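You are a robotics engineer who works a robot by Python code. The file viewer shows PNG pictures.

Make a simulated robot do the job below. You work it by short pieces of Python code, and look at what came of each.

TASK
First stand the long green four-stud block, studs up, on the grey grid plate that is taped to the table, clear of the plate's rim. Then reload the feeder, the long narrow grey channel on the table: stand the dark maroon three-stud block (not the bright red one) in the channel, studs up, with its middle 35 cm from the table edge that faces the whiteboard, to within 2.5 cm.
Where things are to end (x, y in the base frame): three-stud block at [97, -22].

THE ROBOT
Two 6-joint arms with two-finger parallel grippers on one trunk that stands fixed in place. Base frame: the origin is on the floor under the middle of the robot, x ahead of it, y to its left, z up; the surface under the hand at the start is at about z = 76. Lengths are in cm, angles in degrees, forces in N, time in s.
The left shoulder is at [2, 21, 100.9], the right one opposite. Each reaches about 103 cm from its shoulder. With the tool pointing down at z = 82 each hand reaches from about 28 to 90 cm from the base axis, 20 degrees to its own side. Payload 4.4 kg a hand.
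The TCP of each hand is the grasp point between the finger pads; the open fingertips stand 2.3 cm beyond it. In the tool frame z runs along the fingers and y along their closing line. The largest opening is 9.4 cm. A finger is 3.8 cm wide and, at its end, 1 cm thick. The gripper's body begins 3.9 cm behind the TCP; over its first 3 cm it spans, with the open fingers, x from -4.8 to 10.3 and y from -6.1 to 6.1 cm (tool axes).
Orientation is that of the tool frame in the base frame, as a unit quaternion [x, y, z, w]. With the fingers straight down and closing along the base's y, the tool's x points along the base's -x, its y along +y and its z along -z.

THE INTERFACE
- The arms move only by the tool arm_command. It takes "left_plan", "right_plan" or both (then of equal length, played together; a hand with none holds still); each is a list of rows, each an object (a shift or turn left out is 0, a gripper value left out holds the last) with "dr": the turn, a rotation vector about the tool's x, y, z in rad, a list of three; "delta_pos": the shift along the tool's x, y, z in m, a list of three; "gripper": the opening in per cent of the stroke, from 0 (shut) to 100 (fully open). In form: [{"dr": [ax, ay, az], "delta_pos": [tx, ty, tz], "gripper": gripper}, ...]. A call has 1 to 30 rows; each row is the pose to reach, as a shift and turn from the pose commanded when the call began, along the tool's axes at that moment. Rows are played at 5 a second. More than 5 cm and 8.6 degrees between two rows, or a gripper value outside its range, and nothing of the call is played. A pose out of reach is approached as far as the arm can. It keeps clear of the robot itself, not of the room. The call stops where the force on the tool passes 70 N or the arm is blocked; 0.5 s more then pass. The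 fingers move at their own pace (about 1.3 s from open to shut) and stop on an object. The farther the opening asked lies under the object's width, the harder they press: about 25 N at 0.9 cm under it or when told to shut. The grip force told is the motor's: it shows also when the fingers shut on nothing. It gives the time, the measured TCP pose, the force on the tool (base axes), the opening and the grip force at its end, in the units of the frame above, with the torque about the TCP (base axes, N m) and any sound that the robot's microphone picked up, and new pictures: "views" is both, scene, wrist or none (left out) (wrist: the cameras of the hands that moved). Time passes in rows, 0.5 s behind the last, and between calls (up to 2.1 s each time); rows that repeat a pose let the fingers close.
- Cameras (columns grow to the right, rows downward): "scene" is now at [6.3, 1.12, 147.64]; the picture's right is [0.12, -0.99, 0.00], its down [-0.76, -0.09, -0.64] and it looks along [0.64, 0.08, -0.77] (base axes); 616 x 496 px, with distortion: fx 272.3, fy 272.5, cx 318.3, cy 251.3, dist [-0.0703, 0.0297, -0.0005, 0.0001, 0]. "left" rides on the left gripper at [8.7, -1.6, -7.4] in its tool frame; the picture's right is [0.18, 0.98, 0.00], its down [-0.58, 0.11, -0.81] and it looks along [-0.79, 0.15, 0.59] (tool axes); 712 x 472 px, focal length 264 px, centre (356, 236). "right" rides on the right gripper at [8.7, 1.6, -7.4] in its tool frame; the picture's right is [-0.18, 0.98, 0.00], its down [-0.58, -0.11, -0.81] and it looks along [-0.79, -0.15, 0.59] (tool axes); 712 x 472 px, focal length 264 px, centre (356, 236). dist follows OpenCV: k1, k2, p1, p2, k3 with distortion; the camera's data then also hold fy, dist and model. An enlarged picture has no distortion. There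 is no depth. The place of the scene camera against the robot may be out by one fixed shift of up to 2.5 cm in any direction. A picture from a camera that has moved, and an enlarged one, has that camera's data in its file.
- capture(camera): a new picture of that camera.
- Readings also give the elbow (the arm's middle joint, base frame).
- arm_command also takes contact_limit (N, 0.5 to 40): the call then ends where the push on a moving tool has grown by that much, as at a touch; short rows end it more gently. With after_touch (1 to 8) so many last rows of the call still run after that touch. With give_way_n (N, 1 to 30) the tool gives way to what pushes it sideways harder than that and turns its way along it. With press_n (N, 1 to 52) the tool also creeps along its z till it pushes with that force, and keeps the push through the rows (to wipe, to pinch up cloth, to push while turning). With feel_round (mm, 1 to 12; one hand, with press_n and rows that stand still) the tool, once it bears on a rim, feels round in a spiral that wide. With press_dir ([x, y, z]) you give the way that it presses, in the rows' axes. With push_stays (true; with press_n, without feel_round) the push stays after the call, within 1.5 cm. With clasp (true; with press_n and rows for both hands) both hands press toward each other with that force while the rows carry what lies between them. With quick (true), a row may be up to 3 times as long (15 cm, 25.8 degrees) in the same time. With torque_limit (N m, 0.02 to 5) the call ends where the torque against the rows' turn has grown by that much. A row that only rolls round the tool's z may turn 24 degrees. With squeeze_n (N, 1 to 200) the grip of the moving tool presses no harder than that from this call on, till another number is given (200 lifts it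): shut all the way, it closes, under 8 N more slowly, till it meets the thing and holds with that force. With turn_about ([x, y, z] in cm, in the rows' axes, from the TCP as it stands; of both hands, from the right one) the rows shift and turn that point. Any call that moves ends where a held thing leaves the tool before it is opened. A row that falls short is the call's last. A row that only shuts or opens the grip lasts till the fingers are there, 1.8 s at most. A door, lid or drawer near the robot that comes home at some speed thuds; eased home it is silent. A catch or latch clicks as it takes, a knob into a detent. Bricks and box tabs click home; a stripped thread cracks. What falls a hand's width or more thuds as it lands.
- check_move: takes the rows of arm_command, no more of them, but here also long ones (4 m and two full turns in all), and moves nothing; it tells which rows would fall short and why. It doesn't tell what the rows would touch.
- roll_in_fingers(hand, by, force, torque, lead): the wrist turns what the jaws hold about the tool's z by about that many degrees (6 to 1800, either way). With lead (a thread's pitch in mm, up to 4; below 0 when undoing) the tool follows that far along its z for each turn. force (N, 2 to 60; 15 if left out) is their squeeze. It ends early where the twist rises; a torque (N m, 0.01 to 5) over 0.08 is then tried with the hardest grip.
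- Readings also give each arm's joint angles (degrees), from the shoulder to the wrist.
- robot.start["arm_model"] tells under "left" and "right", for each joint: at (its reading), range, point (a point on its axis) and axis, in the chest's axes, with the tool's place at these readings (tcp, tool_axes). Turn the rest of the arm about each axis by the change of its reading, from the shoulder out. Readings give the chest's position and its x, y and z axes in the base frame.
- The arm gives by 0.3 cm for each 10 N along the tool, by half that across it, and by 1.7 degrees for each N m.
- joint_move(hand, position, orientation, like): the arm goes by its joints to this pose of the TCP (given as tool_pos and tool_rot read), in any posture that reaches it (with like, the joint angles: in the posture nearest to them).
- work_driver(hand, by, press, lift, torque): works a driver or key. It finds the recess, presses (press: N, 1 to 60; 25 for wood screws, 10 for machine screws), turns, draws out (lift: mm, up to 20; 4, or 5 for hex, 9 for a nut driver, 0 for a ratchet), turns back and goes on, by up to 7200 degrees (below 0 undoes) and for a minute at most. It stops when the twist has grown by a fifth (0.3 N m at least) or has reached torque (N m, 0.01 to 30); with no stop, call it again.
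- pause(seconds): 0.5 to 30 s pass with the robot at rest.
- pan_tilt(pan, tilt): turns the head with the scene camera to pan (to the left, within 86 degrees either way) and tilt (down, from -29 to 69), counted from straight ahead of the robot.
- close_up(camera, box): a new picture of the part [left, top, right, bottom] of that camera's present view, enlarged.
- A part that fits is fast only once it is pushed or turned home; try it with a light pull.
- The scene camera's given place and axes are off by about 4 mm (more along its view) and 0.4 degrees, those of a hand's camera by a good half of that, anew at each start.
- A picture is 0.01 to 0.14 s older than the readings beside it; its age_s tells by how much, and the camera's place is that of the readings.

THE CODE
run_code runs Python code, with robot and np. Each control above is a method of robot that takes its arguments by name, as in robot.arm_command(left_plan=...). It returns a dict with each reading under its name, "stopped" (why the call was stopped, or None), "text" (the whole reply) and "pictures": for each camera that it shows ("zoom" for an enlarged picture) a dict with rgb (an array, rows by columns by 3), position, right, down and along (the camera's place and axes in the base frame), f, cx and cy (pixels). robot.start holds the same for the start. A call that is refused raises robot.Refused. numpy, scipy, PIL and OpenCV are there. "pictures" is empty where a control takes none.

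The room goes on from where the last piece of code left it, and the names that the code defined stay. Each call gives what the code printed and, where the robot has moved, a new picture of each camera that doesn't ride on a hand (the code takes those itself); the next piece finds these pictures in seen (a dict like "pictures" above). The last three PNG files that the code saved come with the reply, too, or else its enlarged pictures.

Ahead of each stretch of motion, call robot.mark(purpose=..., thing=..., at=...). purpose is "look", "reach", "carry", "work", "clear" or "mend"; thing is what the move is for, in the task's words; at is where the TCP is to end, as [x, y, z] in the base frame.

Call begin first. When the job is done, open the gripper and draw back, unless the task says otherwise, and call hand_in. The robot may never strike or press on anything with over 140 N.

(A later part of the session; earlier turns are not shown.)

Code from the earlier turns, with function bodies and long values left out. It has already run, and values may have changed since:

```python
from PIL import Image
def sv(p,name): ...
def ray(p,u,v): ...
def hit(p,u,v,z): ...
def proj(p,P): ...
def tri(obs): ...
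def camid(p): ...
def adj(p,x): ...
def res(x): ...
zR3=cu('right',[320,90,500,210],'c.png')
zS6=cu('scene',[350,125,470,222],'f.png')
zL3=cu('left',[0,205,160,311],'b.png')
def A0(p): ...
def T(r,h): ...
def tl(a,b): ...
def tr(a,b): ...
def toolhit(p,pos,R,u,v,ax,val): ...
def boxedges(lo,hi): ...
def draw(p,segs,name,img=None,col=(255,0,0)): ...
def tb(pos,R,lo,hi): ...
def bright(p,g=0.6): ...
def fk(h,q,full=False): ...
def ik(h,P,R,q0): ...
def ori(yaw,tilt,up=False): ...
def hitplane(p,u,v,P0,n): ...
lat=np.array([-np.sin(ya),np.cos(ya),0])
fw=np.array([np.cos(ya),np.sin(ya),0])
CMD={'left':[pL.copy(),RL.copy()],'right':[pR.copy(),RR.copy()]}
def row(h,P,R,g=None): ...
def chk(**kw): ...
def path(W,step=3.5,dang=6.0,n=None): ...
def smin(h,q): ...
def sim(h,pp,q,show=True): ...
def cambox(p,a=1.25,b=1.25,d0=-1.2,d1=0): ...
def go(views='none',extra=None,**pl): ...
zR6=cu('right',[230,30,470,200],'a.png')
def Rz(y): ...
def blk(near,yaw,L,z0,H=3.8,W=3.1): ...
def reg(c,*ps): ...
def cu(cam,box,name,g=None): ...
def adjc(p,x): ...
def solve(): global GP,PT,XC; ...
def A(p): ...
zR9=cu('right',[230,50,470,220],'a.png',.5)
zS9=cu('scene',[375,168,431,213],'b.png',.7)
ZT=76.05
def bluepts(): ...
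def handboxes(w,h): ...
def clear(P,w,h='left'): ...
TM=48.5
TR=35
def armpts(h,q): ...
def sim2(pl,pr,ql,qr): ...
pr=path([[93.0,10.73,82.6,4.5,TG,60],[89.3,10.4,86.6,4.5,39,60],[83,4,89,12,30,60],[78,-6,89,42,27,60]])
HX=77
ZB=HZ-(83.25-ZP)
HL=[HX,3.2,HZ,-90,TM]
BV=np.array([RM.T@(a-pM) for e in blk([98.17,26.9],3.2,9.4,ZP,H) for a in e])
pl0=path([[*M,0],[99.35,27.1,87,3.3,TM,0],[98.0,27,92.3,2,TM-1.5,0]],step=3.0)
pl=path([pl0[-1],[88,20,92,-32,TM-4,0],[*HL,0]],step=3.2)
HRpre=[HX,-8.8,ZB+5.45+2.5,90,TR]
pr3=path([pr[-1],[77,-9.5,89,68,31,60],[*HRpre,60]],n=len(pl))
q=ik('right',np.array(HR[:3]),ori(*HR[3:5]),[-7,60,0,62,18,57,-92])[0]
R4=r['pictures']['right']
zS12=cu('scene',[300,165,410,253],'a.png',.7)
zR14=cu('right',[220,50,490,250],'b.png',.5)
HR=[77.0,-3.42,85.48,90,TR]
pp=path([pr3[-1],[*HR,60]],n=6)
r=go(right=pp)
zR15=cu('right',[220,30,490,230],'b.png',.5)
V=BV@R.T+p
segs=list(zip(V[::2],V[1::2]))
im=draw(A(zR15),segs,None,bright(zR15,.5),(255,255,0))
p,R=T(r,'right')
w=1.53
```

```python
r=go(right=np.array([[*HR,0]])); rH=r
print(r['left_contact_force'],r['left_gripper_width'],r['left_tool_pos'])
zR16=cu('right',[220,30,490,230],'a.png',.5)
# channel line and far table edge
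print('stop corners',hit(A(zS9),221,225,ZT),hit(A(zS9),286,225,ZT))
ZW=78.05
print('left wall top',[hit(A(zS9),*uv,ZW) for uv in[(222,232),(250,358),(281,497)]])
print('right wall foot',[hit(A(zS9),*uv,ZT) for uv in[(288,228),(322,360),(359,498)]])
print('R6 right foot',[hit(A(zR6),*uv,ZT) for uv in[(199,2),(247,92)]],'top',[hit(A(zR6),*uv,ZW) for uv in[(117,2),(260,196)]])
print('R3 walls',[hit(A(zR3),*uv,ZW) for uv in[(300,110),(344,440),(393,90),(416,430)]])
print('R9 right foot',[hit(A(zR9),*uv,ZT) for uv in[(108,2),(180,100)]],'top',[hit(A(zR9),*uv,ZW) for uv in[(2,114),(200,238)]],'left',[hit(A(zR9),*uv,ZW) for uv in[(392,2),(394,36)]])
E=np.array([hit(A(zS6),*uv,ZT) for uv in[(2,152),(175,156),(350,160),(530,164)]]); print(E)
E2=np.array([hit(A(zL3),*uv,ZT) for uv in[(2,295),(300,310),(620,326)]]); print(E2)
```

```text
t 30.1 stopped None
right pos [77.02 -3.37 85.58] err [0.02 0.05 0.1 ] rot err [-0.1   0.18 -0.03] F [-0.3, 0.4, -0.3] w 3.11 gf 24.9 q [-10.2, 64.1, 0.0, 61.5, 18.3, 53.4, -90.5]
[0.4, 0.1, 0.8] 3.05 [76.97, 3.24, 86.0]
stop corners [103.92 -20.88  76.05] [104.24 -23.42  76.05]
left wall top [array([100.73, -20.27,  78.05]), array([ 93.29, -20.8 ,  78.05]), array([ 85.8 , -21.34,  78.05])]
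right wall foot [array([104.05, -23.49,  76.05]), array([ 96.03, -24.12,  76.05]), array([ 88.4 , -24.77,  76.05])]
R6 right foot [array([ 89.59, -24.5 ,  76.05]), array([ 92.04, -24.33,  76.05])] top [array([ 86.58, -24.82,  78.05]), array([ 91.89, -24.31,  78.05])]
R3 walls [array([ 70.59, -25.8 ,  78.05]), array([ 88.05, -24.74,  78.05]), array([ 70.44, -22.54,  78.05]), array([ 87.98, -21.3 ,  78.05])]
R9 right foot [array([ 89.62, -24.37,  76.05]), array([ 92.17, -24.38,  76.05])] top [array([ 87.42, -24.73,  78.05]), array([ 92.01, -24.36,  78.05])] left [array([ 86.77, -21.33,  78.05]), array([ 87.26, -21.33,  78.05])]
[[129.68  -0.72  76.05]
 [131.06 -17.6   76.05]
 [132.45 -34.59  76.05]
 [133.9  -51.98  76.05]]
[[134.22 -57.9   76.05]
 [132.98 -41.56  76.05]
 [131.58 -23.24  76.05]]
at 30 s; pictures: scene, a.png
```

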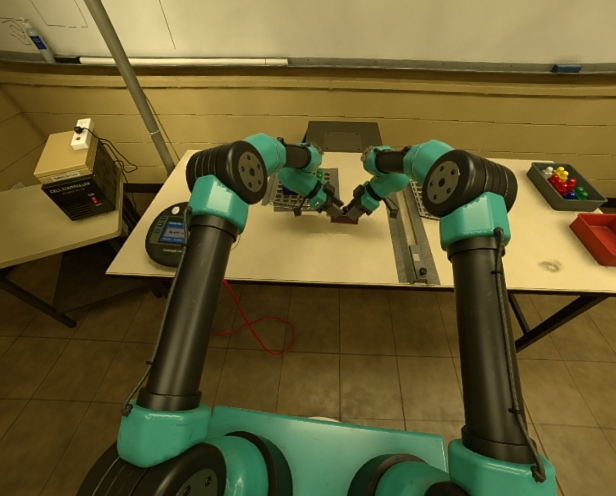

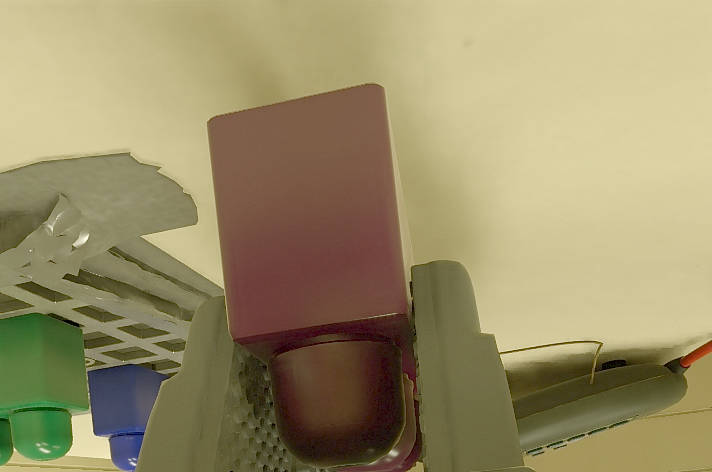

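```python
robot.mark(purpose='clear',thing='dark maroon three-stud block',at=[76,14,95])
pl4=path([[*HL,60],[77,7,89.6,-90,TM-4,75],[76,14,95,-72,30,100]])
r=go(left=np.vstack([[[*HL,60]],pl4]))
print(r['right_gripper_width'],r['right_grip_force'])
assert r['right_gripper_width']>2.9
PLc=[93.6,-22.55,81.5,4.3,TR]
robot.mark(purpose='carry',thing='dark maroon three-stud block',at=PLc[:3])
p5=path([[*HR,0],[84,-15,87.3,50,32,0],[92.9,-22.3,86.3,7,TR,0],[93.6,-22.55,84.3,4.3,TR,0]])
r=go('wrist',right=p5); r5=r
R5=r['pictures']['right']; reg(2,R5)
zR17=cu('right',[220,30,490,230],'a.png',.5)
L5=robot.capture(camera='left')['pictures']['left']; reg(1,L5); Image.fromarray(bright(L5,.7)).save('b.png')
zS14=cu('scene',[375,160,445,216],'c.png',.7)
```

```text
t 32.9 stopped None
left pos [75.93 13.95 95.06] err [-0.07 -0.05  0.06] rot err [-0.01 -0.23  0.  ] F [-0.2, -0.6, -0.7] w 9.38 gf 0.1 q [-7.1, 49.5, 0.0, 73.6, 10.2, 47.1, -73.0]
3.1 25.0
t 37.0 stopped None
right pos [ 93.65 -22.67  84.44] err [ 0.05 -0.12  0.14] rot err [ 0.13  0.2  -0.17] F [-0.4, -0.2, -0.8] w 3.1 gf 25.0 q [-2.0, 70.9, 0.0, 50.6, -34.8, 27.3, 18.4]
at 37 s; pictures: scene, a.png, b.png, c.png
```

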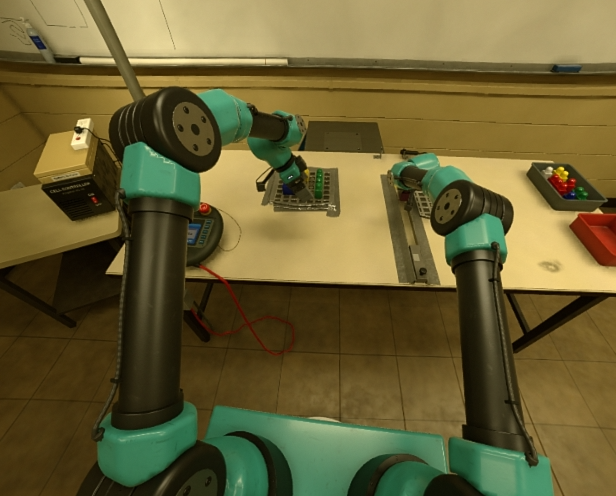

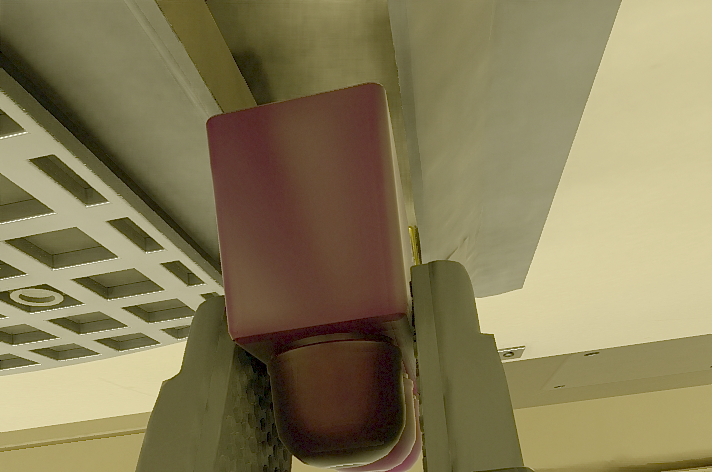

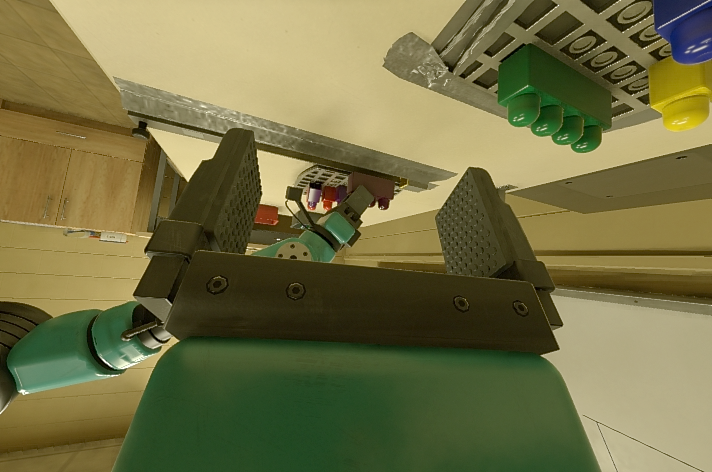

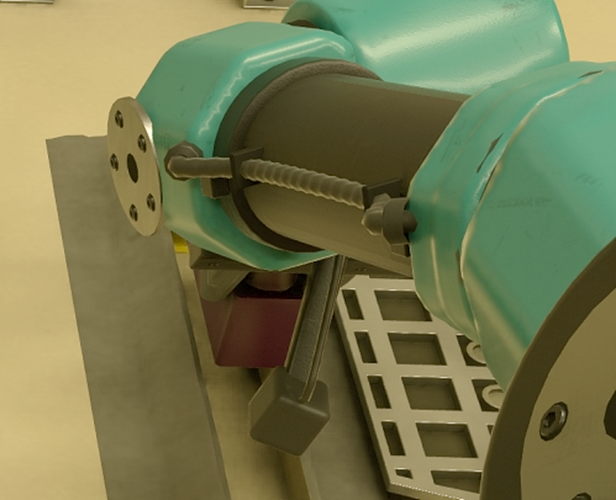

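```python
zR18=cu('right',[250,0,450,150],'a.png',.45)
zL12=cu('left',[320,150,430,223],'b.png',.6)
p,R=T(r5,'right'); nf=p-fw*1.59
def latc(P): return round(float((P-np.array([93.6,-22.55,0]))@lat),2)
for uv in[(205,117),(385,81),(230,341),(407,315)]:
    P=hitplane(A(zR17),*uv,nf,fw); print('block',P,latc(P))
for uv,z in[((155,1),ZW),((222,112),ZW),((205,1),ZT),((257,104),ZT),((388,1),ZW),((402,110),ZW),((416,222),ZW)]:
    P=hit(A(zR17),*uv,z); print('wall',P,latc(P))
```

```text
block [ 92.18 -24.27  78.84] -1.61
block [ 91.94 -21.1   78.88] 1.57
block [ 92.17 -24.24  82.81] -1.57
block [ 91.94 -21.17  82.83] 1.5
wall [ 90.57 -24.42  78.05] -1.64
wall [ 93.3  -24.22  78.05] -1.64
wall [ 93.04 -24.26  76.05] -1.67
wall [ 96.19 -24.03  76.05] -1.67
wall [ 91.3  -20.94  78.05] 1.78
wall [ 94.11 -20.74  78.05] 1.76
wall [ 99.32 -20.38  78.05] 1.73
at 37 s; pictures: a.png, b.png
```

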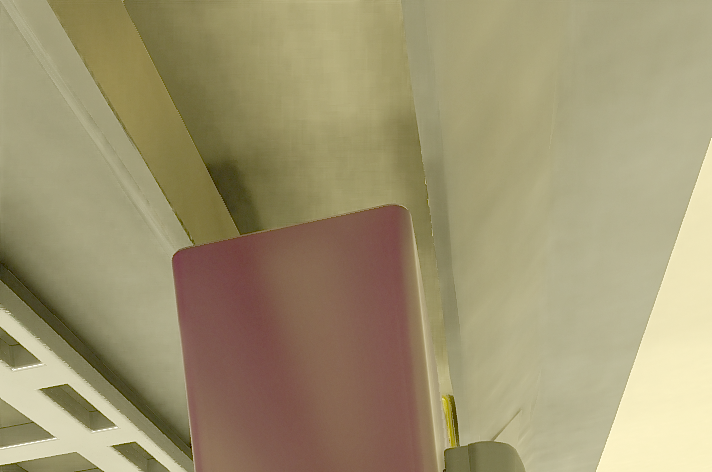

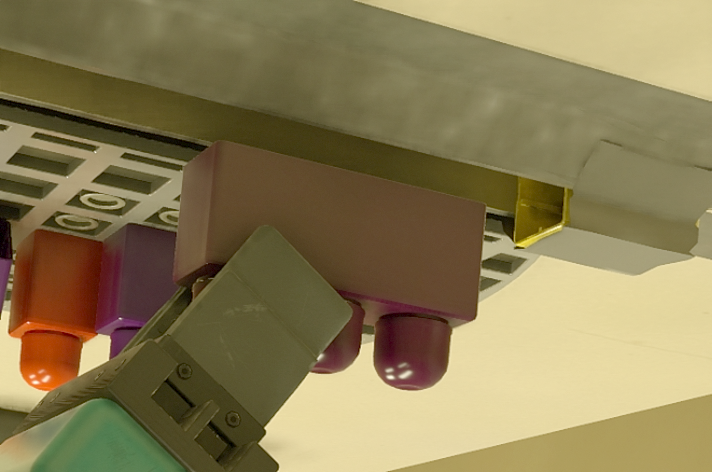

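```python
for uv in[(218,141),(485,203),(476,319)]: print(hitplane(A(zL12),*uv,p+lat*1.6,lat))
robot.mark(purpose='carry',thing='dark maroon three-stud block',at=[93.6,-22.48,81.5])
pp=np.array([[93.6,-22.48,z,4.35,TR,0] for z in [83.9,83.5,83.1,82.7,82.3,81.95,81.7,81.45,81.2]])
r=go(extra={'contact_limit':3},right=pp)
zR19=cu('right',[220,30,490,230],'a.png',.5)
zL13=cu('left',[320,145,430,218],'b.png',.6)
```

```text
[ 91.59 -21.22  79.06]
[100.89 -20.52  79.06]
[100.87 -20.52  82.9 ]
t 39.5 stopped stopped in row 9 (right hand): the force on the tool changed by as much as was asked; the commanded pose now lies on the row's line, as far along as the tool got
right pos [ 93.52 -22.57  81.37] err [-0.08 -0.09  0.17] rot err [ 0.02  0.31 -0.25] F [0.2, -0.4, 0.2] w 3.1 gf 25.1 q [-1.3, 73.1, 0.0, 50.3, -36.3, 25.4, 19.7]
at 39 s; pictures: scene, a.png, b.png
```

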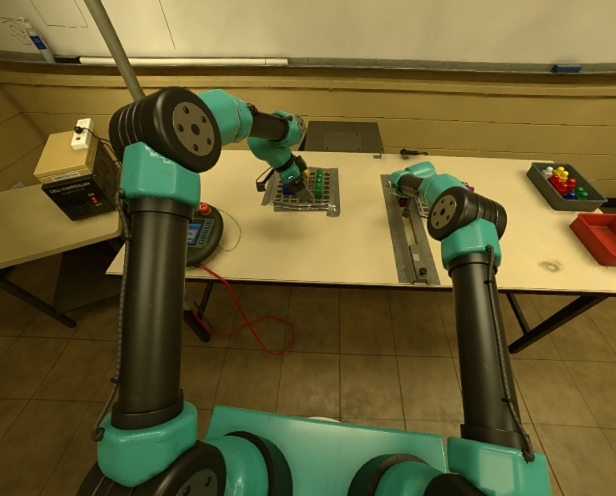

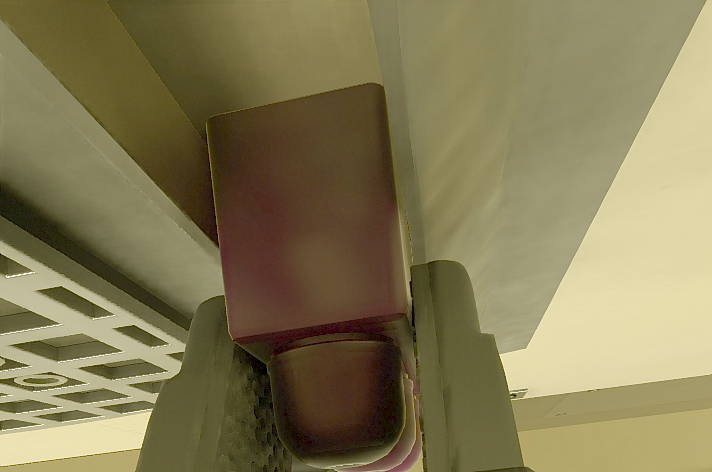

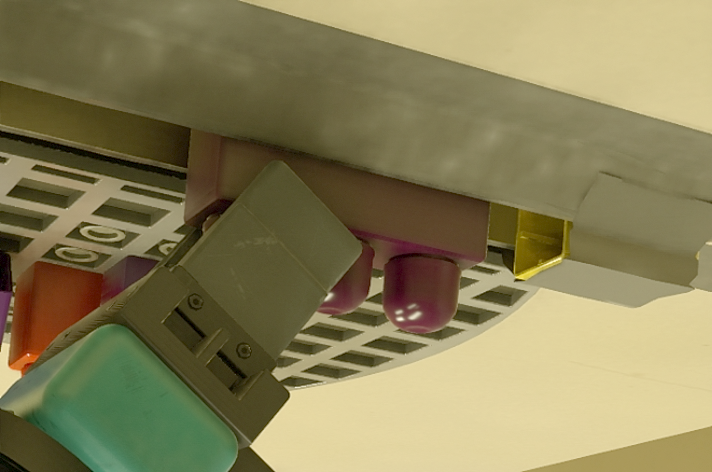

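```python
cur=[93.6,-22.48,81.35,4.35,TR]; CMD['right']=[np.array(cur[:3]),ori(4.35,TR)]
robot.mark(purpose='clear',thing='dark maroon three-stud block',at=[76,-31,97])
p6=path([[*cur,60],[90.3,-22.75,86.5,4.35,32,68],[76,-31,97,2,15,100]])
r=go(right=np.vstack([[[*cur,60]],p6]))
zF1=cu('scene',[350,135,460,224],'a.png',.8)
zF2=cu('left',[320,145,430,218],'b.png',.6)
zF3=cu('left',[380,0,712,220],'c.png',.7)
```

```text
t 42.9 stopped None
right pos [ 76.01 -30.93  97.2 ] err [0.01 0.07 0.2 ] rot err [-0.03  0.17 -0.04] F [-0.5, -0.3, -0.3] w 9.35 gf 0.1 q [-1.0, 42.8, 0.0, 82.6, -28.8, 42.9, 15.7]
at 43 s; pictures: scene, a.png, b.png, c.png
```

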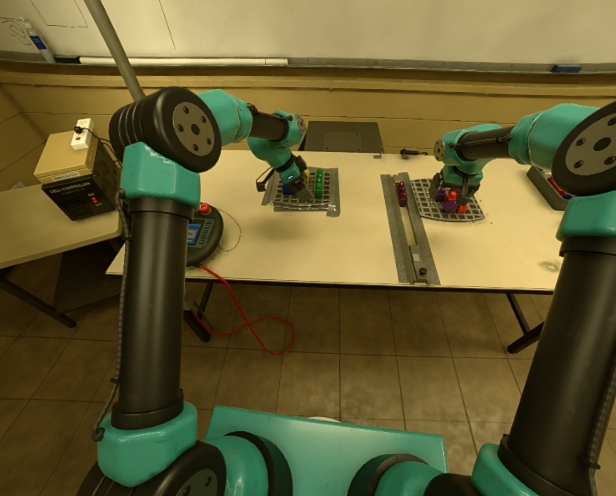

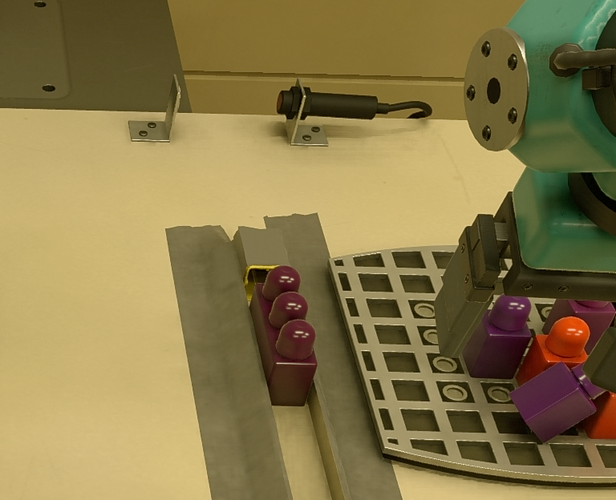

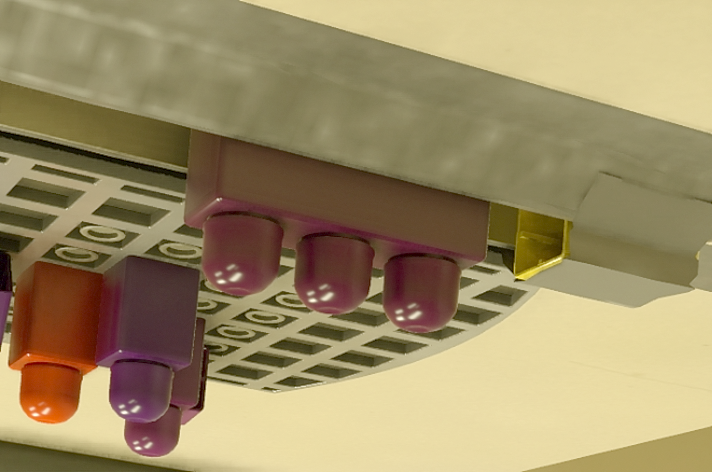

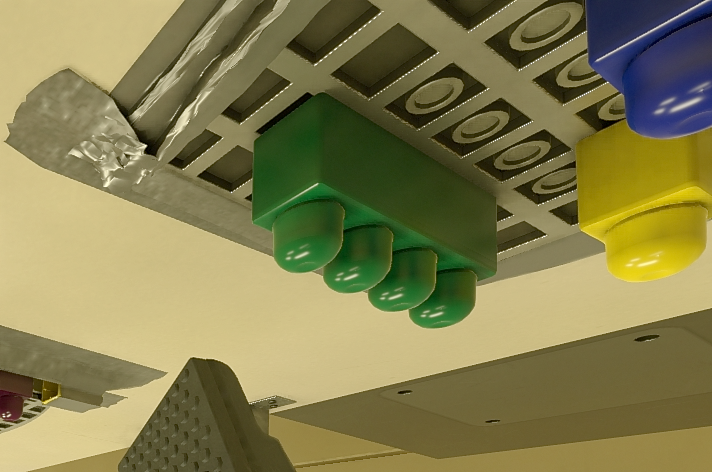

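```python
a=tri([(A(zF1),274,364),(A(zF2),219,198)]); b=tri([(A(zF1),254,283),(A(zF2),486,260)]); print(a,b)
c=(a[0]+b[0])/2-lat*1.55
e0,e1=hit(A(zF1),2,109,ZT),hit(A(zF1),465,120,ZT); d=(e1-e0)/np.linalg.norm(e1-e0)
print('centre',c,'distance from edge',abs(np.cross(d,c-e0)[2]))
```

```text
(array([ 91.62, -21.05,  79.84]), [0.02, 0.02]) (array([100.82, -20.25,  79.94]), [0.01, 0.01])
centre [ 96.34 -22.2   79.89] distance from edge 34.84068934258714
at 43 s; pictures: none, as the robot has not moved
```

Request:
hand_in()

```text
Handed in.
```

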